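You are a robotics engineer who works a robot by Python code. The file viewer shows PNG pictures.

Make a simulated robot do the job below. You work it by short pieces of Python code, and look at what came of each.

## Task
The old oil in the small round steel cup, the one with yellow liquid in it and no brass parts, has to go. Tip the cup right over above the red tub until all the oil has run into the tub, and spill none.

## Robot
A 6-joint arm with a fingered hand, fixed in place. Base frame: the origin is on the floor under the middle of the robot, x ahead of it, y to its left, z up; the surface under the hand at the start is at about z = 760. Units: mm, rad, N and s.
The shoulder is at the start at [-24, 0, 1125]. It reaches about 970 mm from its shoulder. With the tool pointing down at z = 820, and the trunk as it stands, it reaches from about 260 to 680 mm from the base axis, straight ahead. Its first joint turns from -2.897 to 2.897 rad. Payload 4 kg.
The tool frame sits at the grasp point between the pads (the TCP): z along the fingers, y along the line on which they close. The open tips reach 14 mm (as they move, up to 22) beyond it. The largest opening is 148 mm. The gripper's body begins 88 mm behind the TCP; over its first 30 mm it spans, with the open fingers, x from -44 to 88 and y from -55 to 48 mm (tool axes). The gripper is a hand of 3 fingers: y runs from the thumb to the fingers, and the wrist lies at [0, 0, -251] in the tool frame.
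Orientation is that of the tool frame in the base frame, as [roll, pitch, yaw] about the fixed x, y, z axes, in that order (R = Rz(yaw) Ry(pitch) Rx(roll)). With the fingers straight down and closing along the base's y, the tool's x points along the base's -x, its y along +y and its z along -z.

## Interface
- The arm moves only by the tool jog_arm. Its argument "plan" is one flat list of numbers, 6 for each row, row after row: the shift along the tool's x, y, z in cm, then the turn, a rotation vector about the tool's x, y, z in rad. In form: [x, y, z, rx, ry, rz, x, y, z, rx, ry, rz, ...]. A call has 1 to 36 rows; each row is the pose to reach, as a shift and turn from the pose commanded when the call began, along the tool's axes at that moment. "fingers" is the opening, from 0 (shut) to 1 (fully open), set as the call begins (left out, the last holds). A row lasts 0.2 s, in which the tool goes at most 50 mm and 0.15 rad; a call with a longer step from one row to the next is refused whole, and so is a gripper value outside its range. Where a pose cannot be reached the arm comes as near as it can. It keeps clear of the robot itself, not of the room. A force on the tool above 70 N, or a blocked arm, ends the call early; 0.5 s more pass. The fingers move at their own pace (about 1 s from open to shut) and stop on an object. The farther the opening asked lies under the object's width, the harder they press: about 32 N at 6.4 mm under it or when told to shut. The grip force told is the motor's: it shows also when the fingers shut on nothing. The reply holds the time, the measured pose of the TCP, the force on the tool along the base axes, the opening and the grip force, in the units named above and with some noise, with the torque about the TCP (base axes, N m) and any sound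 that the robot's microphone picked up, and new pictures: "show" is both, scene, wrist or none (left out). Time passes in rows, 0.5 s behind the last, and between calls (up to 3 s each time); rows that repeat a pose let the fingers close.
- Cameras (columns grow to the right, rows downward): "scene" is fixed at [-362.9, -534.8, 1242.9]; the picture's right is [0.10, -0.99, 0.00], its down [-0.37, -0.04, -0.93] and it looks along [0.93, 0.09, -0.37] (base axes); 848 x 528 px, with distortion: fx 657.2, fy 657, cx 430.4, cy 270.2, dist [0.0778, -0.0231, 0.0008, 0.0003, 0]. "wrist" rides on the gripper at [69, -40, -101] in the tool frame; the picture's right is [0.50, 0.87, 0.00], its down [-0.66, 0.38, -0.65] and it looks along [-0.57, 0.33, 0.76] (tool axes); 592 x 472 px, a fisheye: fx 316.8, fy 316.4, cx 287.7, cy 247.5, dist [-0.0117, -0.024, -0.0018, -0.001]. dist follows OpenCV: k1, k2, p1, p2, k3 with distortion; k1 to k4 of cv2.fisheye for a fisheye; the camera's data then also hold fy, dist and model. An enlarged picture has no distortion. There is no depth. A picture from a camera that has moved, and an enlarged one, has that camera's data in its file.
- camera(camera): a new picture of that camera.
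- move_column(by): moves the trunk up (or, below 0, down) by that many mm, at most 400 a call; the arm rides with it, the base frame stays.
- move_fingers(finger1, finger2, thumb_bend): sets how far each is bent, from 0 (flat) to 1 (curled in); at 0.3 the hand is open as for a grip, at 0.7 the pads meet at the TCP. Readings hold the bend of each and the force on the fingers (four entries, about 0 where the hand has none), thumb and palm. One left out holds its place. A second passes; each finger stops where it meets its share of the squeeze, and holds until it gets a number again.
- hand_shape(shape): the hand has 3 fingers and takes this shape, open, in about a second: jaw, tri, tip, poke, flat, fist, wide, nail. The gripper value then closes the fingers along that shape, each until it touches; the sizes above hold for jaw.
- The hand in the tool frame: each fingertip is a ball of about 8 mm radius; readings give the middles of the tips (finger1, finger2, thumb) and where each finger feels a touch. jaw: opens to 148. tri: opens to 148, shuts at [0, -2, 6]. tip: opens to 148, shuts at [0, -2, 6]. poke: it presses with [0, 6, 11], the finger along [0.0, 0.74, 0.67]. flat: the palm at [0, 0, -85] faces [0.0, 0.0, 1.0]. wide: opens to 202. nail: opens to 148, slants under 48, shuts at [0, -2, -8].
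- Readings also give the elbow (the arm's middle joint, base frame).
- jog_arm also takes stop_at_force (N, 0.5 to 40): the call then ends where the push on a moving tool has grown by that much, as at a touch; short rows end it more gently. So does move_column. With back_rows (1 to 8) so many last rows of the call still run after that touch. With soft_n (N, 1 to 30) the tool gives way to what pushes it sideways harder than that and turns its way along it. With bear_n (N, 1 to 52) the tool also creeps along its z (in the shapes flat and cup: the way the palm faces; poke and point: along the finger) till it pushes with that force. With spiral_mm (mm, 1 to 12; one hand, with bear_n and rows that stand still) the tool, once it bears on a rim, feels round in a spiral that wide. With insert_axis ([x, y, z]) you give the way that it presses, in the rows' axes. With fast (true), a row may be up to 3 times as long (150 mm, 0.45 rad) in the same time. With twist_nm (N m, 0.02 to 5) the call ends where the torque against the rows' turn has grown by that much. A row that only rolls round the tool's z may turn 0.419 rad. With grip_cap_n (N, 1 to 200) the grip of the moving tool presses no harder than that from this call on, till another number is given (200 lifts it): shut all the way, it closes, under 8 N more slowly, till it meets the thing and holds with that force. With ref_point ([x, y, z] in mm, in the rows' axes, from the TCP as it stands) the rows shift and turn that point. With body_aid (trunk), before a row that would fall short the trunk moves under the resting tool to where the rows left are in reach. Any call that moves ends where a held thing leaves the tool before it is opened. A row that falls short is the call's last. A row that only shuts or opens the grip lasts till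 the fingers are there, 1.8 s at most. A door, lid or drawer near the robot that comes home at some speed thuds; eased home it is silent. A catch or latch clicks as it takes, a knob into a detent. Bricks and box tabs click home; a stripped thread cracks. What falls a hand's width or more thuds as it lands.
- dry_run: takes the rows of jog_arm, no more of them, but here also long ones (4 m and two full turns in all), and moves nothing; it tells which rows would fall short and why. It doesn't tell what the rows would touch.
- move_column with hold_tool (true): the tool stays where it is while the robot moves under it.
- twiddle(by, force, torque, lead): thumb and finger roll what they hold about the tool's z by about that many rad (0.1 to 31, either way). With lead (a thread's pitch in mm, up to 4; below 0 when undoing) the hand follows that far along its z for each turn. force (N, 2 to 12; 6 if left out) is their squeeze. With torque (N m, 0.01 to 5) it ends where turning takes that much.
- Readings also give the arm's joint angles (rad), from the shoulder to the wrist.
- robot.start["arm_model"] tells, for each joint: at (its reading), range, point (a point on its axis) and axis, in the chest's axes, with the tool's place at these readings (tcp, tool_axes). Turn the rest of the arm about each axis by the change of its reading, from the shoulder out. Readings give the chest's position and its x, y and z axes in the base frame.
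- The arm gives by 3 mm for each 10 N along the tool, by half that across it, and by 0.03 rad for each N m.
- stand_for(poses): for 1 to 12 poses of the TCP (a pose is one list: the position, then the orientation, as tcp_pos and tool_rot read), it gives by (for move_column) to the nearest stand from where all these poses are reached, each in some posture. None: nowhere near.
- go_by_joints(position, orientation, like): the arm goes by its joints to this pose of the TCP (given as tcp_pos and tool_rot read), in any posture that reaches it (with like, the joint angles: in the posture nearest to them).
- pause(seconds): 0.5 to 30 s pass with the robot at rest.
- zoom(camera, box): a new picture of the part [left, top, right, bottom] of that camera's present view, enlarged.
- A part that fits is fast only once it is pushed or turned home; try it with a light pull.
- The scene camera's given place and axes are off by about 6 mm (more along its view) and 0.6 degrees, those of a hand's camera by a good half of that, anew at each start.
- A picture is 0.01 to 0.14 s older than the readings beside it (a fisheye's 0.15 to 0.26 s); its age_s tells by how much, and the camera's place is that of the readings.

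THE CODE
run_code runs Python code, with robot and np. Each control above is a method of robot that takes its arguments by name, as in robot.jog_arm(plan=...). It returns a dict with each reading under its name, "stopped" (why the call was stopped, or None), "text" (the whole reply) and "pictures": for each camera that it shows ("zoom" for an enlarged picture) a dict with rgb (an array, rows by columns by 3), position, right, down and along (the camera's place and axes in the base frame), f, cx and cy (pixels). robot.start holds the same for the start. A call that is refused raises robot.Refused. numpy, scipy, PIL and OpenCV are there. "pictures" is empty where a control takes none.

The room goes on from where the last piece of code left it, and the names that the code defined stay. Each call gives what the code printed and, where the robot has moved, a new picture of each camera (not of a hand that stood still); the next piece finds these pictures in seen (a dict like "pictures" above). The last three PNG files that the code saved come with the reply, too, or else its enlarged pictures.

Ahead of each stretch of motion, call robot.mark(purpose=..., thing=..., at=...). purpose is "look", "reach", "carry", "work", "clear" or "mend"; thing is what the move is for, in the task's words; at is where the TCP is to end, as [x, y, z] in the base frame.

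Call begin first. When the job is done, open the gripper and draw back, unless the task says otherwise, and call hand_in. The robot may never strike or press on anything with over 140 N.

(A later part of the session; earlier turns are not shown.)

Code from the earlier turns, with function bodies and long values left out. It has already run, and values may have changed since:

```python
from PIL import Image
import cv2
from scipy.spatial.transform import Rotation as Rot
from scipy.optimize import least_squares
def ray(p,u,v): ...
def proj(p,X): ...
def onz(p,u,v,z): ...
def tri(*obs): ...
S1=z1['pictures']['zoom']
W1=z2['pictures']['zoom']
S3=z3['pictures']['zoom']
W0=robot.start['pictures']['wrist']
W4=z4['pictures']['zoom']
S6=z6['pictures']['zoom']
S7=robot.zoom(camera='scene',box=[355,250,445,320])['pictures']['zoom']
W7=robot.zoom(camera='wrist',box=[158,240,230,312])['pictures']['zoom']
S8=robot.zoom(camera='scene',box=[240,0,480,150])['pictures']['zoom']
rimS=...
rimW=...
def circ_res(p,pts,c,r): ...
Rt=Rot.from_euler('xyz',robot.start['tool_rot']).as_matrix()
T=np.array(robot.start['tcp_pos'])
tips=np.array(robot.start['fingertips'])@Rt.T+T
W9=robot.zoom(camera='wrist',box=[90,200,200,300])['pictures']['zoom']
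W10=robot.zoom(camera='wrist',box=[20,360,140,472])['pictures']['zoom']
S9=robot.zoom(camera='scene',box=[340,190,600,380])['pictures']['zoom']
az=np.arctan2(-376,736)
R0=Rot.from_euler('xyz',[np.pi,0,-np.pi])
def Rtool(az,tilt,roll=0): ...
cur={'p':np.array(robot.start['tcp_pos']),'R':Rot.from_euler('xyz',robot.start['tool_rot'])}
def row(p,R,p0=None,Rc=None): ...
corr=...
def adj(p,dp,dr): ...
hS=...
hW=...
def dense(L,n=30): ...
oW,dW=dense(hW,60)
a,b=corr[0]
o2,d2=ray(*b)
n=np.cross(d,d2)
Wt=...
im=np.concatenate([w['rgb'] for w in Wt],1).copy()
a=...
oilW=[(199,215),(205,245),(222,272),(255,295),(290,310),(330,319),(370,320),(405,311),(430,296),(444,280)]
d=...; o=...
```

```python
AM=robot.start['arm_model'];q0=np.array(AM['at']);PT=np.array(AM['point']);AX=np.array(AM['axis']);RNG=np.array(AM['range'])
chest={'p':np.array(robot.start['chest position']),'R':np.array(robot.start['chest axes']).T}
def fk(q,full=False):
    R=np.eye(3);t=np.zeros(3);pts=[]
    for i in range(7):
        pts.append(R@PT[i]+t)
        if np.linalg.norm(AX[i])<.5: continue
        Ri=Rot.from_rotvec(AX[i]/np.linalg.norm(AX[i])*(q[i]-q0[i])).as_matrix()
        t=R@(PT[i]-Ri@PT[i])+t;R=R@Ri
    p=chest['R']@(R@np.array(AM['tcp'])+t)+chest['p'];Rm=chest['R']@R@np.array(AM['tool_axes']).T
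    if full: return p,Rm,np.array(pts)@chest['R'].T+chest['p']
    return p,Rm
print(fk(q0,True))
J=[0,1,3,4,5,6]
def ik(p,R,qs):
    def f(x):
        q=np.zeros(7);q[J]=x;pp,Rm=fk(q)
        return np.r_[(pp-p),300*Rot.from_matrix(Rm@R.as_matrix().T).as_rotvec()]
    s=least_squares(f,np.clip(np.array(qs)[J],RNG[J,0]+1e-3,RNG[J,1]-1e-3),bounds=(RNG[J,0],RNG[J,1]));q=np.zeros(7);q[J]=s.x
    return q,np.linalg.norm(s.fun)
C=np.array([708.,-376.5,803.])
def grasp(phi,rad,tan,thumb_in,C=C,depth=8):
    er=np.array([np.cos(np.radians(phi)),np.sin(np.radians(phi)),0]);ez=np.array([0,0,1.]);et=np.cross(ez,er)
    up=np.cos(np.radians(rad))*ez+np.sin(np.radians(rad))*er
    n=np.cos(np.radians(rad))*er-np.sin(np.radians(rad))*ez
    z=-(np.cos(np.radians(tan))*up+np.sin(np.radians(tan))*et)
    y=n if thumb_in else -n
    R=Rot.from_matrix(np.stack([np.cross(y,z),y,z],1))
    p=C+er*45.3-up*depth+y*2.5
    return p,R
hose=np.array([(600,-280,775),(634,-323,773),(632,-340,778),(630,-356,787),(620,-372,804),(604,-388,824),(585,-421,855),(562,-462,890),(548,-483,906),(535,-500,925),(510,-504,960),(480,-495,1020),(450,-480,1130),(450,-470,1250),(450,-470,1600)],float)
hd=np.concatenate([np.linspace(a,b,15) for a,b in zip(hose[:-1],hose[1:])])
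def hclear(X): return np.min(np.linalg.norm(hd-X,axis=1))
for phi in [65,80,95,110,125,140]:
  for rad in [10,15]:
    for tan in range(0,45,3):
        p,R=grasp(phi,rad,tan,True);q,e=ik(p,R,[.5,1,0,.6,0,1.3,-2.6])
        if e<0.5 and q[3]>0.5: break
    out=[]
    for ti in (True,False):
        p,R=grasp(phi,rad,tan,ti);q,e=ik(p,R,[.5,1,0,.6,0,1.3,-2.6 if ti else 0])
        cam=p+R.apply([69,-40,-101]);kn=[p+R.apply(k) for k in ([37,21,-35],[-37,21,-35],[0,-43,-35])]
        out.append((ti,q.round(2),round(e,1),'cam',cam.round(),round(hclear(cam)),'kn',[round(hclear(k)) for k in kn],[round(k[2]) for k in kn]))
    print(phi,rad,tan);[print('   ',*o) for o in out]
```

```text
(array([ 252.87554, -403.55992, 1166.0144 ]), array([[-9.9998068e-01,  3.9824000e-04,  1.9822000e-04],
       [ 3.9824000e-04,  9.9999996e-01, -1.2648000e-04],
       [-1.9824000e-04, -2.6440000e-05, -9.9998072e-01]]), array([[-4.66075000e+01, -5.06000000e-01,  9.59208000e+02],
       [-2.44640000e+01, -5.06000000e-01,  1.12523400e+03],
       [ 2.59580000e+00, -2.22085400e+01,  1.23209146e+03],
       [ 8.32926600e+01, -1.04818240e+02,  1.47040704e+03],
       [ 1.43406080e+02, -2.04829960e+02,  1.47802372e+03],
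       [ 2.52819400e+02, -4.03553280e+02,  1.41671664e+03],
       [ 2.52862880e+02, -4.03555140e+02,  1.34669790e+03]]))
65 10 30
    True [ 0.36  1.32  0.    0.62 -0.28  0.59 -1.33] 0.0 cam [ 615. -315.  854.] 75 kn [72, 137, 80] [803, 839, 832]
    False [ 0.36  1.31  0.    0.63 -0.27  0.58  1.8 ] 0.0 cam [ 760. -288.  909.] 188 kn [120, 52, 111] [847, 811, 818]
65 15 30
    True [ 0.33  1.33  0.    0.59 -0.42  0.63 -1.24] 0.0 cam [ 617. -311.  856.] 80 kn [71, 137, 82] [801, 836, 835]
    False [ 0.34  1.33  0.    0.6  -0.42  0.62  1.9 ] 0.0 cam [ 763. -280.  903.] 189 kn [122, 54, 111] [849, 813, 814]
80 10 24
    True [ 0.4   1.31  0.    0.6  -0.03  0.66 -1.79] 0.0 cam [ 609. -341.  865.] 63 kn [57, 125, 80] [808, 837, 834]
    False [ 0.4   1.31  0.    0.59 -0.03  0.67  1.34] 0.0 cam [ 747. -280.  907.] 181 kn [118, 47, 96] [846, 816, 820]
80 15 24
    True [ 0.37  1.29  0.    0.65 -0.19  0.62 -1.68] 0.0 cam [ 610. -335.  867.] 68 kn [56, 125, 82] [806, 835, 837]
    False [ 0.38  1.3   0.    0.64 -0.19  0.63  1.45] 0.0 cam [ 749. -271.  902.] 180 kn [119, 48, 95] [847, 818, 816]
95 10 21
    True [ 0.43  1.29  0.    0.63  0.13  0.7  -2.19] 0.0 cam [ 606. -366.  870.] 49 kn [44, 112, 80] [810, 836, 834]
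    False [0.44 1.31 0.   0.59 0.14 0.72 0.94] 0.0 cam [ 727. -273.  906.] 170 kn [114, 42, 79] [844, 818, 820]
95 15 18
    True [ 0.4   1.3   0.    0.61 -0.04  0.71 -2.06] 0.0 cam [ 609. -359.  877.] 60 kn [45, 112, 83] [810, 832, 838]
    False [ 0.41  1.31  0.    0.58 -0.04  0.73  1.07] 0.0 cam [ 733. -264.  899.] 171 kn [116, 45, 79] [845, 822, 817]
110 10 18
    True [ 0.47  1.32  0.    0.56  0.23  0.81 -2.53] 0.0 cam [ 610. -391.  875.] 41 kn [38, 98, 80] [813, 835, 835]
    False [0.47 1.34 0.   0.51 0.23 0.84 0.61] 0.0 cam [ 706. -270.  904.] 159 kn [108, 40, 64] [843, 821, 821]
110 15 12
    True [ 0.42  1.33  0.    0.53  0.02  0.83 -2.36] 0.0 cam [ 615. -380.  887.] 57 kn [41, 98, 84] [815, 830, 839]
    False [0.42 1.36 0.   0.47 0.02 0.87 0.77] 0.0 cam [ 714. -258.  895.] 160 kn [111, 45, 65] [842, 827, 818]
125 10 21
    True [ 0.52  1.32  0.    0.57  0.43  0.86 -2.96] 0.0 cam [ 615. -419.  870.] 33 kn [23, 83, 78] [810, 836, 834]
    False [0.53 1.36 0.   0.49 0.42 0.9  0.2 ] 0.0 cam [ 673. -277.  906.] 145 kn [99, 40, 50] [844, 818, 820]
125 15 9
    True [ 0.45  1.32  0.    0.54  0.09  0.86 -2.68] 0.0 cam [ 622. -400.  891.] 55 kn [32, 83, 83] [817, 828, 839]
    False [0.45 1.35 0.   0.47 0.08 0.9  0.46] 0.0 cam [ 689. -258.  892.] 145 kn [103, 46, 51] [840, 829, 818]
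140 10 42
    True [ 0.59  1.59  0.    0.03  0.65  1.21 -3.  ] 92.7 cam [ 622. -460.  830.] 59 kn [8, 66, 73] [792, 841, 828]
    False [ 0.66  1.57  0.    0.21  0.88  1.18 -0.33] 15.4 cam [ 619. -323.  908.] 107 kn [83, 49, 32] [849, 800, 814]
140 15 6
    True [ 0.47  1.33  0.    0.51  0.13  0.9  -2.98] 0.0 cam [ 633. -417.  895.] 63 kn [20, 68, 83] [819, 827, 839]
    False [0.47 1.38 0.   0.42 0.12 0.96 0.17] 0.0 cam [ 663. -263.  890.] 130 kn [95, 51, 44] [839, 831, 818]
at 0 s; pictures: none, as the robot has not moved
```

```python
for uv in [(322,226),(353,226),(404,93),(416,130),(285,260),(335,260)]:
    o,d=ray(W10,*uv);print(uv,d.round(3),np.degrees(np.arctan2(d[1],d[0])).round(2),np.degrees(np.arcsin(d[2])).round(2))
for uv in [(694,5),(736,5),(694,250),(738,250)]:
    o,d=ray(S8,*uv);print(uv,np.degrees(np.arctan2(d[1],d[0])).round(3),np.degrees(np.arcsin(d[2])).round(2))
# bundle adjustment
tipobs=[(144,419),(291,343),(701,378)]
capc=np.array([[71+2.2,41+1.3,5],[-71-2.2,41+1.3,5],[0,-82-2.5,5]])@Rt.T+T
def ba(x):
    fs=lambda p:adj(p,x[0:3],x[3:6]);fw=lambda p:adj(p,x[6:9],x[9:12]);r=[]
    r+=list(x[0:3]/np.array([7,4,4]))+list(x[3:6]/.007)+list(x[6:9]/2.2)+list(x[9:12]/.004)
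    for k,(a,b) in enumerate(corr):
        o,d=ray(fs(a[0]),*a[1:]);o2,d2=ray(fw(b[0]),*b[1:]);n=np.cross(d,d2);r.append(n@(o2-o)/np.linalg.norm(n)/.8)
    r+=list(((proj(fs(S8),capc)-np.array(tipobs))/5).ravel())
    c=x[12:15]
    r+=list(np.array(circ_res(fs(S7),rimS,c,x[15])+circ_res(fw(W7),rimW,c,x[15]))/.8)
    return r
s=least_squares(ba,np.r_[np.zeros(12),708,-376,803,47.5]);xb=s.x;print(xb.round(4),np.round(s.fun[:29],1))
fs=lambda p:adj(p,xb[0:3],xb[3:6]);fw=lambda p:adj(p,xb[6:9],xb[9:12])
for a,b in corr: print(tri((fs(a[0]),*a[1:]),(fw(b[0]),*b[1:])))
print('hose top',tri((fs(S8),715,5),(fw(W10),340,222)))
tubS=[(300,170),(600,181),(279,200),(279,300),(310,320),(630,336),(660,315),(628,200)]
tubW=[(210,53),(445,220),(457,255),(419,405),(385,422),(180,303),(168,265),(175,70)]
for z in (806,812):
    print(z,[onz(fs(S3),*u,z)[:2].round() for u in tubS]);print(z,[onz(fw(W4),*u,z)[:2].round() for u in tubW])
```

```text
(322, 226) [ 0.987 -0.161 -0.031] -9.25 -1.78
(353, 226) [ 0.992 -0.123 -0.032] -7.05 -1.83
(404, 93) [ 0.966 -0.158 -0.203] -9.29 -11.73
(416, 130) [ 0.982 -0.109 -0.154] -6.36 -8.88
(285, 260) [ 0.984 -0.178  0.003] -10.28 0.18
(335, 260) [ 0.993 -0.121  0.003] -6.95 0.19
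(694, 5) 5.305 0.46
(736, 5) 4.351 0.46
(694, 250) 5.287 -4.88
(738, 250) 4.25 -4.88
[ 5.040000e-01 -7.872000e-01  5.384500e+00  3.000000e-03  3.000000e-03
 -7.100000e-03 -3.217000e-01  9.882000e-01  1.438900e+00 -9.000000e-04
 -8.000000e-04  1.300000e-03  7.181037e+02 -3.743816e+02  7.958698e+02
  4.841890e+01] [ 0.1 -0.2  1.3  0.4  0.4 -1.  -0.1  0.4  0.7 -0.2 -0.2  0.3  0.8 -0.5
 -0.8  1.3 -0.2  0.1  0.  -0.5  0.2  0.2 -0.8 -0.8 -0.2  0.2 -0.8  0.4
  0.2]
(array([ 633.3, -324.6,  772.6]), [np.float64(0.3), np.float64(0.3)])
(array([ 947.4, -244.3,  745.4]), [np.float64(0.2), np.float64(0.2)])
(array([ 971.4, -393.6,  744.4]), [np.float64(0.3), np.float64(0.3)])
(array([1075.4, -387.8,  754.2]), [np.float64(0.5), np.float64(0.5)])
(array([1098.1, -458.6,  748.6]), [np.float64(0.1), np.float64(0.1)])
(array([ 441. , -648.5,  756. ]), [np.float64(0.0), np.float64(0.0)])
(array([ 425.7, -614.2,  766.8]), [np.float64(0.0), np.float64(0.0)])
(array([ 312. , -455.6,  761.9]), [np.float64(0.2), np.float64(0.2)])
(array([ 430.8, -570.2,  778.2]), [np.float64(0.1), np.float64(0.1)])
(array([ 329.2, -491.9,  783.6]), [np.float64(0.1), np.float64(0.1)])
(array([ 719.9, -315. ,  765.3]), [np.float64(0.3), np.float64(0.3)])
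hose top (array([ 423.9, -475.4, 1255.4]), [np.float64(3.0), np.float64(3.0)])
806 [array([ 312., -539.]), array([ 315., -657.]), array([ 290., -531.]), array([ 228., -533.]), array([ 217., -544.]), array([ 218., -656.]), array([ 231., -668.]), array([ 302., -666.])]
806 [array([ 212., -655.]), array([ 211., -544.]), array([ 221., -534.]), array([ 296., -532.]), array([ 314., -547.]), array([ 316., -659.]), array([ 302., -666.]), array([ 226., -669.])]
812 [array([ 303., -539.]), array([ 305., -656.]), array([ 281., -531.]), array([ 220., -533.]), array([ 209., -544.]), array([ 210., -654.]), array([ 223., -666.]), array([ 293., -665.])]
812 [array([ 212., -653.]), array([ 211., -543.]), array([ 221., -533.]), array([ 294., -531.]), array([ 313., -545.]), array([ 314., -656.]), array([ 301., -663.]), array([ 225., -666.])]
at 0 s; pictures: none, as the robot has not moved
```

```python
C=np.array([712.,-375.,800.]);PHI=82
pg,Rg=grasp(PHI,11,24,True,C)
qg,e=ik(pg,Rg,[.4,1.3,0,.6,0,.7,-1.8]);print(pg,qg.round(2),e)
def uv(a): return np.array([np.cos(np.radians(a)),np.sin(np.radians(a)),0])
lip_t=Rg.inv().apply(C-46*uv(PHI)-pg);print('lip in tool',lip_t)
def pour_pose(L,azp,th):
    # azp: direction in which the oil leaves
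    Rz=Rot.from_euler('z',np.radians(azp-(PHI+180)))
    R=Rot.from_rotvec(np.cross([0,0,1],uv(azp))*np.radians(th))*Rz*Rg
    return np.array(L)-R.apply(lip_t),R
for azp in [200,220,240,260]:
    q=qg.copy();print('az',azp)
    for th,zl in [(0,880),(30,868),(60,852),(90,845),(120,845),(135,845),(150,850)]:
        p,R=pour_pose([262,-599,zl],azp,th);q,e=ik(p,R,q)
        pts=fk(q,True)[2]
        print('  ',th,p.round(),q.round(2),round(e,1),'cam',(p+R.apply([69,-40,-101])).round(),'wrist',pts[5].round(),'hose',round(hclear(p)),round(hclear(pts[5])))
```

```text
[ 718.43363788 -329.22228779  791.66996004] [ 0.39  1.32  0.    0.59 -0.04  0.66 -1.82] 3.0739116745414027e-13
lip in tool [  3.83180949 -92.12256185   8.60638503]
az 200
   0 [ 349. -567.  872.] [ 0.88  0.85  0.    1.43 -0.47  0.49 -0.86] 0.0 cam [ 288. -479.  942.] wrist [ 355. -457. 1097.] hose 195 104
   30 [ 341. -570.  907.] [ 1.09  0.76  0.    1.57  0.96  0.43 -2.17] 0.0 cam [ 250. -493.  955.] wrist [ 236. -500. 1123.] hose 188 215
   60 [ 312. -581.  928.] [ 1.31  0.87  0.    1.57  1.52  0.92 -2.63] 0.0 cam [ 206. -508.  940.] wrist [ 115. -544. 1078.] hose 209 345
   90 [ 270. -596.  937.] [ 1.46  1.12  0.    1.42  1.7   1.43 -2.62] 0.0 cam [ 168. -522.  910.] wrist [  24. -577.  981.] hose 247 460
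   120 [ 225. -612.  929.] [ 1.49  1.45  0.    1.13  1.95  1.85 -2.42] 0.0 cam [ 145. -531.  870.] wrist [ -13. -591.  854.] hose 295 529
   135 [ 206. -619.  916.] [ 1.47  1.64  0.    0.93  2.16  1.99 -2.24] 0.0 cam [ 142. -532.  847.] wrist [  -7. -588.  788.] hose 318 547
   150 [ 191. -625.  903.] [ 1.41  1.89  0.    0.54  2.46  2.01 -1.95] 9.5 cam [ 144. -531.  829.] wrist [  17. -591.  726.] hose 338 553
az 220
   0 [ 333. -540.  872.] [ 0.93  0.75  0.    1.66 -0.26  0.23 -1.39] 0.0 cam [ 245. -477.  942.] wrist [ 301. -434. 1097.] hose 201 160
   30 [ 326. -545.  907.] [ 1.16  0.77  0.    1.57  1.    0.64 -2.56] 0.0 cam [ 214. -503.  955.] wrist [ 204. -515. 1123.] hose 193 249
   60 [ 303. -565.  928.] [ 1.35  0.98  0.    1.33  1.22  1.18 -2.59] 0.0 cam [ 179. -533.  940.] wrist [ 105. -598. 1078.] hose 211 368
   90 [ 268. -594.  937.] [ 1.46  1.33  0.    0.93  1.43  1.66 -2.38] 0.0 cam [ 147. -559.  910.] wrist [  31. -660.  981.] hose 248 477
   120 [ 232. -624.  929.] [ 1.48  1.84  0.    0.21  1.89  1.9  -1.85] 9.9 cam [ 129. -575.  870.] wrist [  -1. -673.  859.] hose 294 538
   135 [ 217. -637.  916.] [ 1.47  1.92  0.    0.21  2.12  1.94 -1.74] 28.3 cam [ 126. -577.  847.] wrist [  -0. -648.  802.] hose 317 549
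   150 [ 204. -648.  903.] [ 1.43  2.    0.    0.21  2.37  1.95 -1.6 ] 40.3 cam [ 128. -576.  829.] wrist [  15. -620.  753.] hose 336 549
az 240
   0 [ 308. -519.  872.] [ 1.01  0.7   0.    1.81  0.92  0.17 -2.95] 0.0 cam [ 204. -490.  942.] wrist [ 242. -430. 1096.] hose 221 217
   30 [ 304. -526.  907.] [ 1.21  0.81  0.    1.51  0.9   0.85 -2.82] 0.0 cam [ 184. -525.  955.] wrist [ 178. -540. 1123.] hose 210 278
   60 [ 289. -553.  928.] [ 1.35  1.13  0.    1.01  1.    1.49 -2.6 ] 0.0 cam [ 161. -565.  940.] wrist [ 114. -652. 1078.] hose 220 381
   90 [ 266. -592.  937.] [ 1.43  1.64  0.    0.21  1.36  1.95 -2.07] 24.2 cam [ 141. -601.  910.] wrist [  57. -707.  988.] hose 249 471
   120 [ 243. -633.  929.] [ 1.45  1.82  0.    0.16  1.81  2.01 -1.73] 77.0 cam [ 129. -622.  870.] wrist [  24. -681.  884.] hose 289 511
   135 [ 232. -650.  916.] [ 1.44  1.91  0.    0.14  2.06  2.01 -1.54] 92.8 cam [ 127. -625.  847.] wrist [  22. -659.  828.] hose 310 523
   150 [ 224. -665.  903.] [ 1.41  1.98  0.    0.17  2.31  2.01 -1.36] 98.2 cam [ 128. -623.  829.] wrist [  32. -633.  778.] hose 328 526
az 260
   0 [ 278. -508.  872.] [ 1.06  0.69  0.    1.75  0.64  0.37 -3.  ] 43.2 cam [ 171. -517.  942.] wrist [ 229. -455. 1116.] hose 247 223
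   30 [ 277. -516.  907.] [ 1.25  0.87  0.    1.37  0.74  1.08 -3.  ] 6.1 cam [ 164. -556.  955.] wrist [ 168. -575. 1126.] hose 233 298
   60 [ 271. -546.  928.] [ 1.33  1.4   0.    0.44  0.86  1.87 -2.57] 0.0 cam [ 156. -602.  940.] wrist [ 141. -699. 1078.] hose 234 382
   90 [ 263. -591.  937.] [ 1.39  1.51  0.    0.42  1.17  2.01 -2.29] 88.3 cam [ 149. -642.  910.] wrist [  92. -701. 1008.] hose 251 435
   120 [ 255. -637.  929.] [ 1.4   1.85  0.    0.03  1.8   2.01 -1.59] 154.9 cam [ 144. -666.  870.] wrist [  66. -681.  903.] hose 281 469
   135 [ 252. -657.  916.] [ 1.39  1.93  0.    0.03  2.07  2.01 -1.33] 161.9 cam [ 144. -670.  847.] wrist [  61. -660.  847.] hose 299 482
   150 [ 249. -674.  903.] [ 1.36  2.    0.    0.04  2.33  2.01 -1.09] 155.9 cam [ 144. -667.  829.] wrist [  66. -636.  795.] hose 314 491
at 0 s; pictures: none, as the robot has not moved
```

```python
for azp in [160,170,180,190]:
    q=np.array([1.31,0.87,0,1.57,1.52,0.92,-2.63]);print('az',azp)
    for th,zl in [(45,860),(60,852),(90,845),(120,845),(135,845),(150,850),(165,860)]:
        p,R=pour_pose([268,-599,zl],azp,th);q,e=ik(p,R,q)
        pts=fk(q,True)[2]
        print('  ',th,p.round(),q.round(2),round(e,1),'cam',(p+R.apply([69,-40,-101])).round(),'palm',(p+R.apply([0,0,-100])).round(),'wrist',pts[5].round(),'hose',round(hclear(p)),round(hclear(pts[5])))
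print('front lip of table',tri((fs(S3),430,487),(fw(W4),430,128)))
for z in (770,780,790): print(onz(fs(S3),430,487,z).round(),onz(fw(W4),430,128,z).round())
```

```text
az 160
   45 [ 335. -623.  919.] [ 1.06  0.77  0.    1.6   1.7   0.11 -2.19] 0.0 cam [ 306. -502.  950.] palm [ 301. -568.  995.] wrist [ 249. -484. 1109.] hose 214 202
   60 [ 318. -617.  928.] [ 1.13  0.76  0.    1.78  2.53  0.47 -2.97] 0.0 cam [ 284. -494.  940.] palm [ 267. -555.  988.] wrist [ 191. -462. 1078.] hose 221 265
   90 [ 276. -602.  937.] [ 1.25  0.92  0.    1.95  2.63  1.25 -2.99] 0.0 cam [ 245. -480.  910.] palm [ 205. -533.  955.] wrist [  99. -429.  981.] hose 245 382
   120 [ 231. -586.  929.] [ 1.28  1.24  0.    1.82  2.69  1.89 -2.86] 0.0 cam [ 222. -472.  870.] palm [ 164. -518.  899.] wrist [  63. -416.  854.] hose 280 456
   135 [ 212. -579.  916.] [ 1.27  1.38  0.    1.63  2.78  2.01 -2.71] 31.9 cam [ 219. -470.  847.] palm [ 155. -515.  865.] wrist [  69. -436.  805.] hose 299 468
   150 [ 197. -573.  903.] [ 1.27  1.59  0.    1.25  2.86  2.01 -2.53] 81.7 cam [ 221. -471.  829.] palm [ 154. -514.  834.] wrist [  80. -489.  743.] hose 316 482
   165 [ 186. -569.  892.] [ 1.3   2.06  0.    0.41  2.86  2.01 -2.36] 108.1 cam [ 229. -474.  817.] palm [ 163. -517.  810.] wrist [  65. -538.  653.] hose 329 542
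az 170
   45 [ 338. -611.  919.] [ 1.09  0.76  0.    1.63  1.66  0.25 -2.31] 0.0 cam [ 288. -497.  950.] palm [ 295. -562.  995.] wrist [ 230. -489. 1109.] hose 205 222
   60 [ 321. -608.  928.] [ 1.18  0.77  0.    1.76  2.21  0.57 -2.82] 0.0 cam [ 265. -493.  940.] palm [ 260. -556.  988.] wrist [ 168. -478. 1078.] hose 215 287
   90 [ 276. -600.  937.] [ 1.33  0.96  0.    1.86  2.37  1.27 -2.92] 0.0 cam [ 225. -486.  910.] palm [ 195. -545.  955.] wrist [  73. -461.  981.] hose 244 404
   120 [ 230. -592.  929.] [ 1.37  1.27  0.    1.71  2.46  1.85 -2.81] 0.0 cam [ 201. -481.  870.] palm [ 152. -537.  899.] wrist [  34. -454.  854.] hose 284 477
   135 [ 210. -589.  916.] [ 1.35  1.43  0.    1.53  2.56  2.01 -2.66] 20.3 cam [ 197. -481.  847.] palm [ 142. -535.  865.] wrist [  39. -467.  798.] hose 304 494
   150 [ 193. -586.  903.] [ 1.29  1.68  0.    1.06  2.79  2.01 -2.41] 65.7 cam [ 200. -481.  829.] palm [ 141. -535.  834.] wrist [  72. -515.  725.] hose 322 497
   165 [ 182. -584.  892.] [ 1.3   2.04  0.    0.42  2.86  2.01 -2.21] 77.0 cam [ 208. -483.  817.] palm [ 150. -537.  810.] wrist [  65. -542.  660.] hose 336 538
az 180
   45 [ 339. -599.  919.] [ 1.13  0.77  0.    1.63  1.56  0.38 -2.38] 0.0 cam [ 270. -495.  950.] palm [ 288. -558.  995.] wrist [ 211. -497. 1109.] hose 198 240
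   60 [ 321. -599.  928.] [ 1.23  0.8   0.    1.72  1.94  0.67 -2.72] 0.0 cam [ 247. -495.  940.] palm [ 252. -558.  988.] wrist [ 148. -497. 1078.] hose 209 306
   90 [ 276. -599.  937.] [ 1.38  1.    0.    1.74  2.12  1.3  -2.83] 0.0 cam [ 206. -495.  910.] palm [ 187. -558.  955.] wrist [  52. -497.  981.] hose 243 424
   120 [ 229. -599.  929.] [ 1.43  1.31  0.    1.56  2.26  1.83 -2.71] 0.0 cam [ 181. -495.  870.] palm [ 143. -558.  899.] wrist [  13. -497.  854.] hose 286 496
   135 [ 209. -599.  916.] [ 1.4   1.48  0.    1.38  2.39  2.01 -2.56] 8.5 cam [ 178. -495.  847.] palm [ 133. -558.  865.] wrist [  18. -502.  792.] hose 309 515
   150 [ 192. -599.  903.] [ 1.34  1.76  0.    0.89  2.65  2.01 -2.28] 49.3 cam [ 180. -495.  829.] palm [ 132. -558.  834.] wrist [  48. -544.  719.] hose 327 522
   165 [ 181. -599.  892.] [ 1.3   2.03  0.    0.42  2.86  2.01 -2.06] 46.8 cam [ 189. -495.  817.] palm [ 141. -558.  810.] wrist [  67. -548.  666.] hose 341 534
az 190
   45 [ 338. -587.  919.] [ 1.16  0.78  0.    1.61  1.46  0.52 -2.44] 0.0 cam [ 252. -496.  950.] palm [ 281. -555.  995.] wrist [ 194. -508. 1109.] hose 193 258
   60 [ 321. -590.  928.] [ 1.27  0.83  0.    1.65  1.72  0.79 -2.66] 0.0 cam [ 229. -500.  940.] palm [ 246. -562.  988.] wrist [ 133. -519. 1078.] hose 206 324
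   90 [ 276. -598.  937.] [ 1.42  1.06  0.    1.59  1.9   1.35 -2.72] 0.0 cam [ 189. -507.  910.] palm [ 181. -573.  955.] wrist [  37. -536.  981.] hose 243 441
   120 [ 230. -606.  929.] [ 1.46  1.37  0.    1.37  2.09  1.82 -2.58] 0.0 cam [ 165. -512.  870.] palm [ 138. -581.  899.] wrist [  -1. -543.  854.] hose 288 511
   135 [ 210. -609.  916.] [ 1.44  1.54  0.    1.19  2.26  2.   -2.43] 0.0 cam [ 161. -512.  847.] palm [ 128. -582.  865.] wrist [   5. -542.  788.] hose 311 531
   150 [ 193. -612.  903.] [ 1.38  1.83  0.    0.72  2.54  2.01 -2.12] 30.2 cam [ 164. -512.  829.] palm [ 127. -582.  834.] wrist [  33. -569.  719.] hose 331 539
   165 [ 182. -614.  892.] [ 1.3   2.03  0.    0.4   2.86  2.01 -1.91] 20.6 cam [ 172. -510.  817.] palm [ 136. -581.  810.] wrist [  71. -553.  672.] hose 345 527
front lip of table (array([ 185.3, -580. ,  760.6]), [np.float64(7.2), np.float64(7.2)])
[ 178. -586.  770.] [ 184. -570.  770.]
[ 166. -585.  780.] [ 184. -568.  780.]
[ 155. -584.  790.] [ 184. -565.  790.]
at 0 s; pictures: none, as the robot has not moved
```

```python
def pour_pose2(L,yaw,dl,th,Cc=None,pg_=None,Rg_=None):
    Cc=C if Cc is None else Cc;pg_=pg if pg_ is None else pg_;Rg_=Rg if Rg_ is None else Rg_
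    a=PHI+180+dl;lt=Rg_.inv().apply(Cc+46*uv(a)-pg_)
    R=Rot.from_euler('z',np.radians(yaw))*Rot.from_rotvec(np.cross([0,0,1],uv(a))*np.radians(th))*Rg_
    return np.array(L)-R.apply(lt),R
for dl in [-30,0,20,40,60]:
    for azp in [180,195,210,225,240,255]:
        yaw=azp-(PHI+180+dl);o=[]
        q=np.array([1.31,0.87,0,1.57,1.52,0.92,-2.63])
        for th in (60,90,120,135,150):
            p,R=pour_pose2([265,-599,845],yaw,dl,th);q,e=ik(p,R,q);o.append((th,round(q[3],2),round(q[5],2),round(q[6],2),round(e)))
        if o[3][-1]<1: print(dl,azp,yaw,*[tuple(map(float,x)) for x in o])
```

```text
0 195 -67 (60.0, 1.61, 0.85, -2.65, 0.0) (90.0, 1.51, 1.38, -2.67, 0.0) (120.0, 1.26, 1.83, -2.5, 0.0) (135.0, 1.07, 2.0, -2.34, 0.0) (150.0, 0.62, 2.01, -2.04, 18.0)
0 210 -52 (60.0, 1.46, 1.04, -2.61, 0.0) (90.0, 1.2, 1.53, -2.5, 0.0) (120.0, 0.8, 1.88, -2.2, 0.0) (135.0, 0.44, 1.94, -1.93, 0.0) (150.0, 0.21, 1.92, -1.72, 14.0)
20 180 -102 (60.0, 1.56, 0.6, -2.01, 0.0) (90.0, 1.63, 1.17, -2.34, 0.0) (120.0, 1.46, 1.7, -2.32, 0.0) (135.0, 1.29, 1.92, -2.22, 0.0) (150.0, 0.96, 2.01, -2.01, 22.0)
20 195 -87 (60.0, 1.45, 0.8, -2.02, 0.0) (90.0, 1.37, 1.3, -2.18, 0.0) (120.0, 1.1, 1.75, -2.08, 0.0) (135.0, 0.89, 1.91, -1.94, 0.0) (150.0, 0.54, 1.97, -1.71, 0.0)
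40 180 -122 (60.0, 1.35, 0.71, -1.29, 0.0) (90.0, 1.44, 1.14, -1.81, 0.0) (120.0, 1.28, 1.64, -1.89, 0.0) (135.0, 1.1, 1.85, -1.82, 0.0) (150.0, 0.82, 1.99, -1.67, 0.0)
40 195 -107 (60.0, 1.22, 0.91, -1.39, 0.0) (90.0, 1.14, 1.32, -1.67, 0.0) (120.0, 0.82, 1.73, -1.61, 0.0) (135.0, 0.43, 1.84, -1.4, 0.0) (150.0, 0.21, 1.88, -1.27, 20.0)
60 180 -142 (60.0, 1.1, 0.92, -0.76, 0.0) (90.0, 1.2, 1.21, -1.29, 0.0) (120.0, 1.01, 1.65, -1.42, 0.0) (135.0, 0.76, 1.83, -1.35, 0.0) (150.0, 0.21, 1.85, -1.12, 6.0)
at 0 s; pictures: none, as the robot has not moved
```

```python
from scipy.interpolate import CubicSpline, PchipInterpolator
from scipy.spatial.transform import Slerp
def ease(n,a=.25):
    t=np.linspace(0,1,1001);v=np.minimum(1,np.minimum(t/a,(1-t)/a));v=np.sin(v*np.pi/2)**1;s=np.cumsum(v);s=(s-s[0])/(s[-1]-s[0])
    return np.interp(np.arange(1,n+1)/n,t,s)
def path(ps,R1,n,a=.25,rspan=(0,1)):
    P=np.array([cur['p']]+list(ps),float);d=np.r_[0,np.cumsum(np.linalg.norm(np.diff(P,axis=0),axis=1))];d/=d[-1]
    f=CubicSpline(d,P,bc_type='natural') if len(P)>2 else (lambda s:P[0]+s*(P[1]-P[0]))
    sl=Slerp([0,1],Rot.concatenate([cur['R'],R1]))
    return [(f(s),sl(float(np.clip((s-rspan[0])/(rspan[1]-rspan[0]),0,1)))) for s in ease(n,a)]
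def plan_of(poses): return [float(x) for p,R in poses for x in row(p,R)]
def steps(poses):
    L=[(cur['p'],cur['R'])]+list(poses)
    return max(np.linalg.norm(a[0]-b[0]) for a,b in zip(L[:-1],L[1:])),max((a[1].inv()*b[1]).magnitude() for a,b in zip(L[:-1],L[1:]))
def go(poses,**kw):
    global last
    last=robot.jog_arm(plan=plan_of(poses),**kw);print(last['text'])
    if last['stopped'] is None and np.linalg.norm(np.array(last['tcp_pos'])-poses[-1][0])<8:
        cur['p'],cur['R']=np.array(poses[-1][0],float),poses[-1][1]
    else:
        cur['p'],cur['R']=np.array(last['tcp_pos']),Rot.from_euler('xyz',last['tool_rot']);print('RESYNC')
    return last
zg=Rg.as_matrix()[:,2]
ppre=pg-zg*62
poses=path([(420,-315,1060),(600,-298,945),ppre],Rg,22,rspan=(0,.9))
print(ppre,steps(poses))
hp=np.array([[71,41,6],[-71,41,6],[0,-82,6],[69,-40,-101],[0,0,-130],[0,0,-251]])
print(min(hclear(p+R.apply(h)) for p,R in poses for h in hp),[round(min(hclear(p+R.apply(h)) for h in hp)) for p,R in poses])
d=robot.dry_run(plan=plan_of(poses));print(d['text'])
if 'every row is in reach' in d['text']:
    robot.mark(purpose='reach',thing='small steel cup with the old oil',at=[float(x) for x in pg])
    go(poses,fingers=0.3)
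```

```text
[ 694.9654802  -315.0104561   847.26914543] (np.float64(31.802406464330215), 0.02892498080824825)
46.29860015180879 [171, 169, 167, 151, 133, 119, 110, 104, 102, 104, 109, 117, 125, 126, 112, 99, 89, 80, 62, 51, 47, 46]
every row is in reach
fingertips at the last pose, as now bent (base frame): [[637.0, -275.0, 805.0], [767.0, -283.0, 862.0], [685.0, -399.0, 857.0]]
t: 4.8
tcp_pos: [694.0, -318.4, 845.6]
tool_rot: [-2.932, 0.41, 3.088]
force: [0.0, 0.5, 0.3]
wrist_torque: [0.0, 0.0, 0.01]
grip_width: 45.2
gripper_force: 0.1
shape: jaw
bend: [0.58, 0.58, 0.58]
finger forces: [0.0, 0.0, 0.0, 0.0, 0.0, 0.0]
fingertips: [[25.9, 15.4, 6.1], [-25.1, 14.4, 6.6], [-0.8, -29.5, 5.2]]
joint angles: [0.394, 1.084, 0.0, 0.925, -0.04, 0.56, -1.826]
elbow: [312.7, -134.6, 1222.2]
joints allow a turn about the tool's z of: [4.712, -1.047]
trunk travel left (down, up): [-275.0, 42.0]
chest position: [-54.1, -0.6, 1129.2]
chest axes: [[0.9912, 0.0, -0.1323], [0.0, 1.0, 0.0], [0.1323, 0.0, 0.9912]]
at 5 s; pictures: scene, wrist
```

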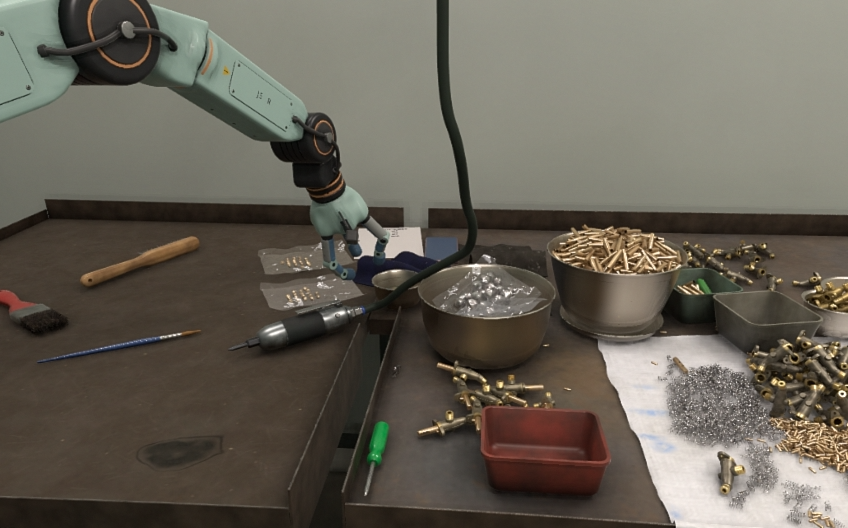

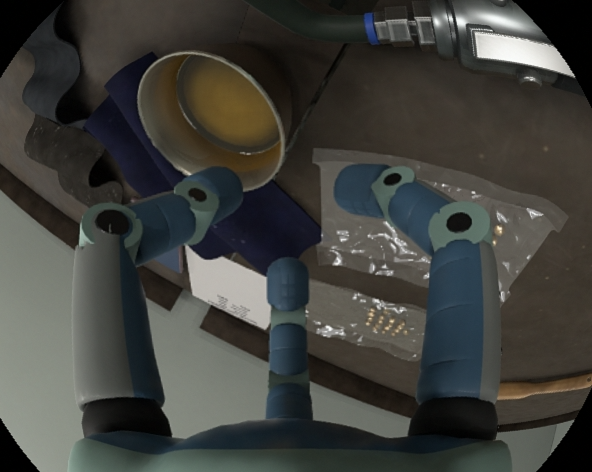

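```python
Wa=robot.zoom(camera='wrist',box=[120,35,305,220])['pictures']['zoom']
Sa=robot.zoom(camera='scene',box=[290,190,450,320])['pictures']['zoom']
Wb=robot.zoom(camera='wrist',box=[150,110,450,400])['pictures']['zoom']
for i,p in enumerate([Wa,Sa,Wb]):
    Image.fromarray(p['rgb']).save(f'z{i}.png'); print({a:b for a,b in p.items() if a!='rgb'})
Rm=Rot.from_euler('xyz',last['tool_rot']);print((cur['R'].inv()*Rm).as_rotvec())
```

```text
{'position': array([ 587.3, -328.3,  918. ]), 'right': array([-0.3428,  0.8664, -0.363 ]), 'down': array([0.4039, 0.4848, 0.7758]), 'along': array([ 0.8482,  0.1193, -0.5162]), 'f': 691.6, 'cx': 530.1, 'cy': 652.1, 'age_s': 0.223}
{'position': array([-362.9, -534.8, 1242.9]), 'right': array([ 0.1012, -0.9949,  0.    ]), 'down': array([-0.3656, -0.0372, -0.93  ]), 'along': array([ 0.9253,  0.0941, -0.3675]), 'f': 2663.9, 'cx': 667.9, 'cy': 324.8, 'age_s': 0.099}
{'position': array([ 587.3, -328.3,  918. ]), 'right': array([-0.3428,  0.8664, -0.363 ]), 'down': array([0.4039, 0.4848, 0.7758]), 'along': array([ 0.8482,  0.1193, -0.5162]), 'f': 517.8, 'cx': 266.3, 'cy': 277.9, 'age_s': 0.223}
[-0.0005686   0.00045313 -0.00129972]
at 5 s; pictures: z0.png, z1.png, z2.png
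```

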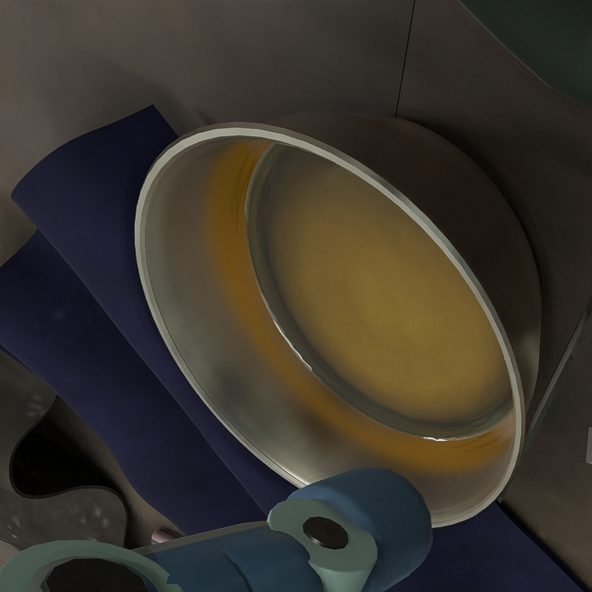

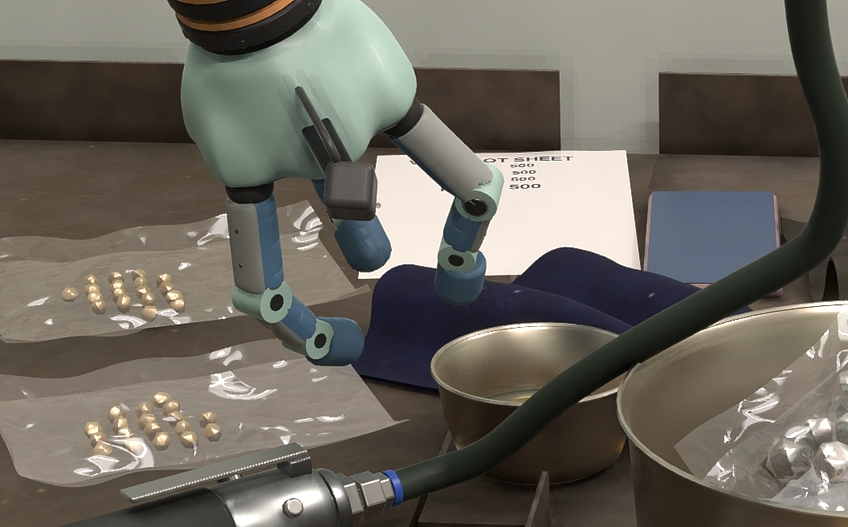

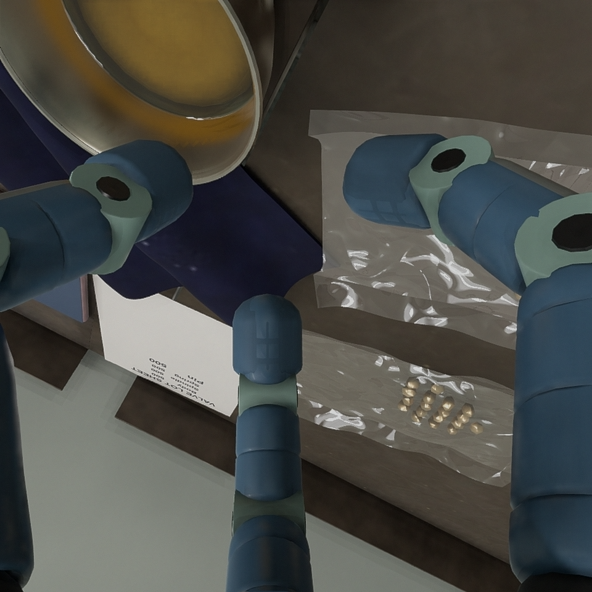

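```python
Tm=np.array(last['tcp_pos'])
def in_plane(p,u,v,az,off,T=Tm,R=Rm):
    o,d=ray(p,u,v);o=R.inv().apply(o-T);d=R.inv().apply(d)
    er=uv(az);n=np.cross([0,0,1],er);n=n*np.sign(n@o)
    t=(off-o@n)/(d@n);X=o+t*d;return round(X@er,1),round(X[2],1)
Ww=seen['wrist']
print('thumb distal',in_plane(Wb,113,188,-90,10.5),'knuckle',in_plane(Ww,112,221,-90,11.5))
print('f1 distal',in_plane(Wb,448,160,30,10.5),'knuckle',in_plane(Ww,458,222,30,11.5))
Rs=Rot.from_euler('xyz',robot.start['tool_rot'])
print('open: thumb',in_plane(W0,93,153,-90,10.5,T,Rs),in_plane(W0,78,221,-90,11.5,T,Rs),'f1',in_plane(W0,481,151,30,10.5,T,Rs),in_plane(W0,501,220,30,11.5,T,Rs))
print('thumb outline',[in_plane(Wb,*u,-90,0) for u in [(140,140),(175,147),(191,175),(190,205),(160,232)]])
print('f1 outline',[in_plane(Wb,*u,30,0) for u in [(420,134),(385,135),(355,152),(343,185),(352,210),(385,224),(425,228)]])
rimA=[(135,235),(140,190),(158,157),(190,132),(230,122),(275,126),(330,146),(390,184),(445,237),(490,300),(517,365),(526,420),(519,465),(498,500),(465,521),(280,475),(225,428),(180,370),(150,310),(138,270)]
for z in [796,800,804,808]:
    s=least_squares(lambda q:circ_res(Wa,rimA,np.array([q[0],q[1],z]),q[2]),[700,-370,40])
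    s2=least_squares(lambda q:circ_res(W7,rimW,np.array([q[0],q[1],z]),q[2]),[700,-370,40])
    print(z,s.x.round(1),np.std(s.fun).round(2),s2.x.round(1))
print('bag corner',tri((Wb,311,110),(W7,499,300)),'blue ring',tri((Ww,369,27),(W1,470,180)))
print('cloth corner',tri((Wa,154,105),(W7,124,122)))
```

```text
thumb distal (np.float64(37.2), np.float64(-19.0)) knuckle (np.float64(55.1), np.float64(-46.0))
f1 distal (np.float64(46.5), np.float64(-16.9)) knuckle (np.float64(56.1), np.float64(-47.2))
open: thumb (np.float64(80.9), np.float64(-13.3)) (np.float64(68.1), np.float64(-44.4)) f1 (np.float64(80.3), np.float64(-10.8)) (np.float64(68.1), np.float64(-43.9))
thumb outline [(np.float64(35.5), np.float64(21.1)), (np.float64(26.5), np.float64(26.2)), (np.float64(20.6), np.float64(16.4)), (np.float64(19.3), np.float64(3.1)), (np.float64(24.6), np.float64(-11.7))]
f1 outline [(np.float64(45.0), np.float64(14.6)), (np.float64(37.4), np.float64(22.1)), (np.float64(28.8), np.float64(21.1)), (np.float64(23.8), np.float64(8.6)), (np.float64(24.6), np.float64(-3.1)), (np.float64(30.8), np.float64(-13.1)), (np.float64(38.0), np.float64(-19.6))]
796 [ 719.3 -383.1   50.9] 0.31 [ 716.  -375.9   48.2]
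800 [ 715.  -381.3   49.3] 0.3 [ 711.4 -376.4   47.8]
804 [ 710.7 -379.5   47.6] 0.29 [ 706.9 -377.    47.4]
808 [ 706.3 -377.7   45.9] 0.28 [ 702.3 -377.6   46.9]
bag corner (array([ 706.1, -321. ,  778.1]), [np.float64(1.5), np.float64(1.5)]) blue ring (array([ 626.5, -329.2,  779.5]), [np.float64(2.1), np.float64(2.1)])
cloth corner (array([ 700.5, -445.3,  768.3]), [np.float64(1.3), np.float64(1.3)])
at 5 s; pictures: none, as the robot has not moved
```

```python
C=np.array([709.8,-379.,804.5]);PHI=86
hose=np.array([(595,-282,780),(628,-327,778),(627,-343,782),(624,-358,791),(616,-374,806),(602,-390,826),(585,-421,855),(562,-462,890),(548,-483,906),(535,-500,925),(510,-504,960),(475,-497,1020),(425,-480,1130),(424,-475,1250),(424,-475,1600)],float)
hd=np.concatenate([np.linspace(a,b,15) for a,b in zip(hose[:-1],hose[1:])])
def grasp2(phi,rad,tan):
    _,R=grasp(phi,rad,tan,True);B=C+uv(phi)*42.8-np.array([0,0,14.5])
    return B+R.apply([0,2.3,-6]),R
pg,Rg=grasp2(PHI,17,20)
qg,e=ik(pg,Rg,last['joint angles']);print(pg,qg.round(2),e)
for nm,k in [('cam',[69,-40,-101]),('f1 kn',[48,28,-46]),('f1 dist',[40,23,-17]),('f1 tip',[26,15,6]),('f2 tip',[-26,15,6]),('th tip',[0,-30,6]),('th kn',[0,-55,-46])]:
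    X=pg+Rg.apply(k);print(nm,X.round(),'hose',round(hclear(X)),'r',np.hypot(*(X-C)[:2]).round(1))
cur['p']=np.array(last['tcp_pos'])
poses=path([pg],Rg,9,a=.4,rspan=(0,.6));print(steps(poses))
for p,R in poses: print([ (round(np.hypot(*(p+R.apply(k)-C)[:2])),round((p+R.apply(k))[2])) for k in ([26,15,6],[-26,15,6],[0,-30,6])])
d=robot.dry_run(plan=plan_of(poses));print(d['text'])
if 'every row is in reach' in d['text']:
    robot.mark(purpose='reach',thing='small steel cup with the old oil',at=[float(x) for x in pg])
    go(poses)
    Wc=robot.zoom(camera='wrist',box=[140,90,440,380])['pictures']['zoom']
    Sc=robot.zoom(camera='scene',box=[320,230,440,320])['pictures']['zoom']
```

```text
[ 711.00687368 -332.32254518  794.71934021] [ 0.37  1.31  0.    0.59 -0.19  0.7  -1.79] 6.232059737684394e-13
cam [ 611. -343.  875.] hose 68 r 105.6
f1 kn [ 653. -294.  812.] hose 52 r 102.8
f1 dist [ 669. -307.  790.] hose 48 r 82.9
f1 tip [ 689. -321.  776.] hose 62 r 61.8
f2 tip [ 738. -319.  793.] hose 112 r 66.6
th tip [ 711. -363.  798.] hose 87 r 16.3
th kn [ 693. -371.  852.] hose 89 r 19.0
(np.float64(8.682302573483586), 0.035361081043673956)
[(82, 825), (73, 846), (34, 844)]
[(80, 820), (73, 840), (32, 840)]
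[(77, 813), (71, 833), (29, 834)]
[(73, 806), (70, 824), (26, 827)]
[(70, 798), (69, 815), (23, 819)]
[(67, 790), (68, 807), (20, 812)]
[(64, 783), (67, 800), (18, 805)]
[(62, 778), (67, 795), (17, 800)]
[(62, 776), (67, 793), (16, 798)]
every row is in reach
fingertips at the last pose, as now bent (base frame): [[690.0, -320.0, 778.0], [739.0, -318.0, 795.0], [711.0, -362.0, 799.0]]
t: 7.1
tcp_pos: [712.0, -331.5, 796.6]
tool_rot: [-2.823, 0.332, -3.106]
force: [0.9, 0.1, -0.1]
wrist_torque: [-0.01, -0.02, 0.0]
grip_width: 45.2
gripper_force: 0.2
shape: jaw
bend: [0.58, 0.58, 0.58]
finger forces: [0.0, 0.0, 0.0, 0.0, 0.0, 0.0]
fingertips: [[25.9, 15.4, 6.1], [-25.1, 14.4, 6.6], [-0.8, -29.5, 5.2]]
joint angles: [0.368, 1.309, 0.0, 0.592, -0.192, 0.702, -1.785]
elbow: [326.4, -134.4, 1137.1]
joints allow a turn about the tool's z of: [4.712, -1.222]
trunk travel left (down, up): [-275.0, 42.0]
chest position: [-54.1, -0.5, 1129.2]
chest axes: [[0.9912, 0.0, -0.1322], [0.0, 1.0, 0.0], [0.1322, 0.0, 0.9912]]
at 7 s; pictures: scene, wrist, 071_zoom.png, 072_zoom.png
```

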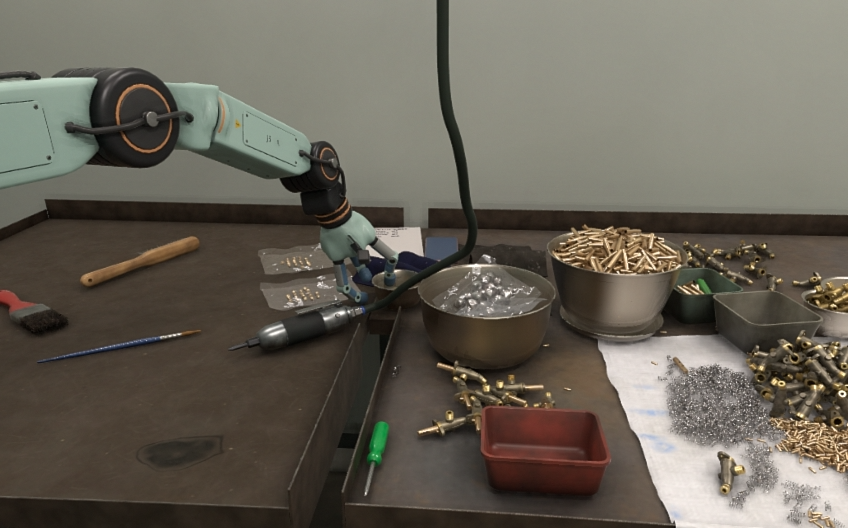

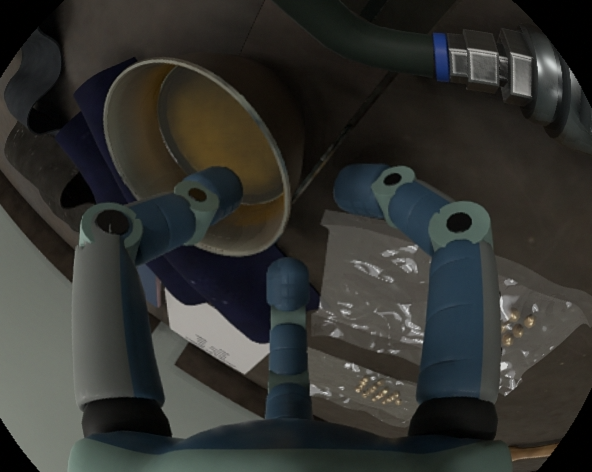

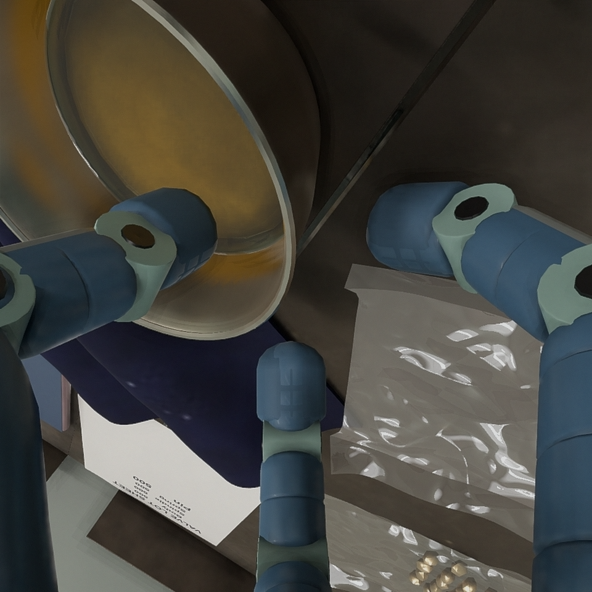

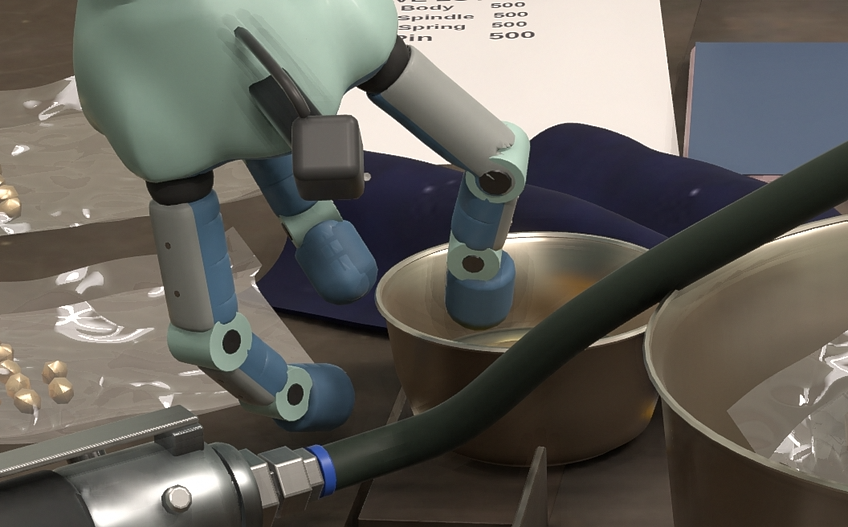

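```python
Wd=robot.zoom(camera='wrist',box=[90,45,310,265])['pictures']['zoom']
def edge_fit(p,c0,r0,Rc=None,thr=None):
    pass
im=Wd['rgb'].copy()
def draw(im,p,c,r,n=(0,0,1),col=(255,0,0)):
    n=np.array(n,float);e1=np.cross(n,[1,0,0]);e1/=np.linalg.norm(e1);e2=np.cross(n,e1)
    a=np.linspace(0,2*np.pi,90)[:,None]
    for u,v in proj(p,c+r*(np.cos(a)*e1+np.sin(a)*e2)):
        if abs(u)<3000 and abs(v)<3000: cv2.circle(im,(int(round(u)),int(round(v))),1,col,-1)
draw(im,Wd,C,47.5);Image.fromarray(im).save('z0.png')
im=Sc['rgb'].copy();Tm=np.array(last['tcp_pos']);Rm=Rot.from_euler('xyz',last['tool_rot'])
draw(im,fs(Sc),C,47.5)
for k in last['fingertips']:
    u,v=proj(fs(Sc),Tm+Rm.apply(k))[0];cv2.circle(im,(int(u),int(v)),int(8*Sc['f']/1170),(255,255,0),1)
Image.fromarray(im).save('z1.png')
```

```text
at 7 s; pictures: z0.png, z1.png
```

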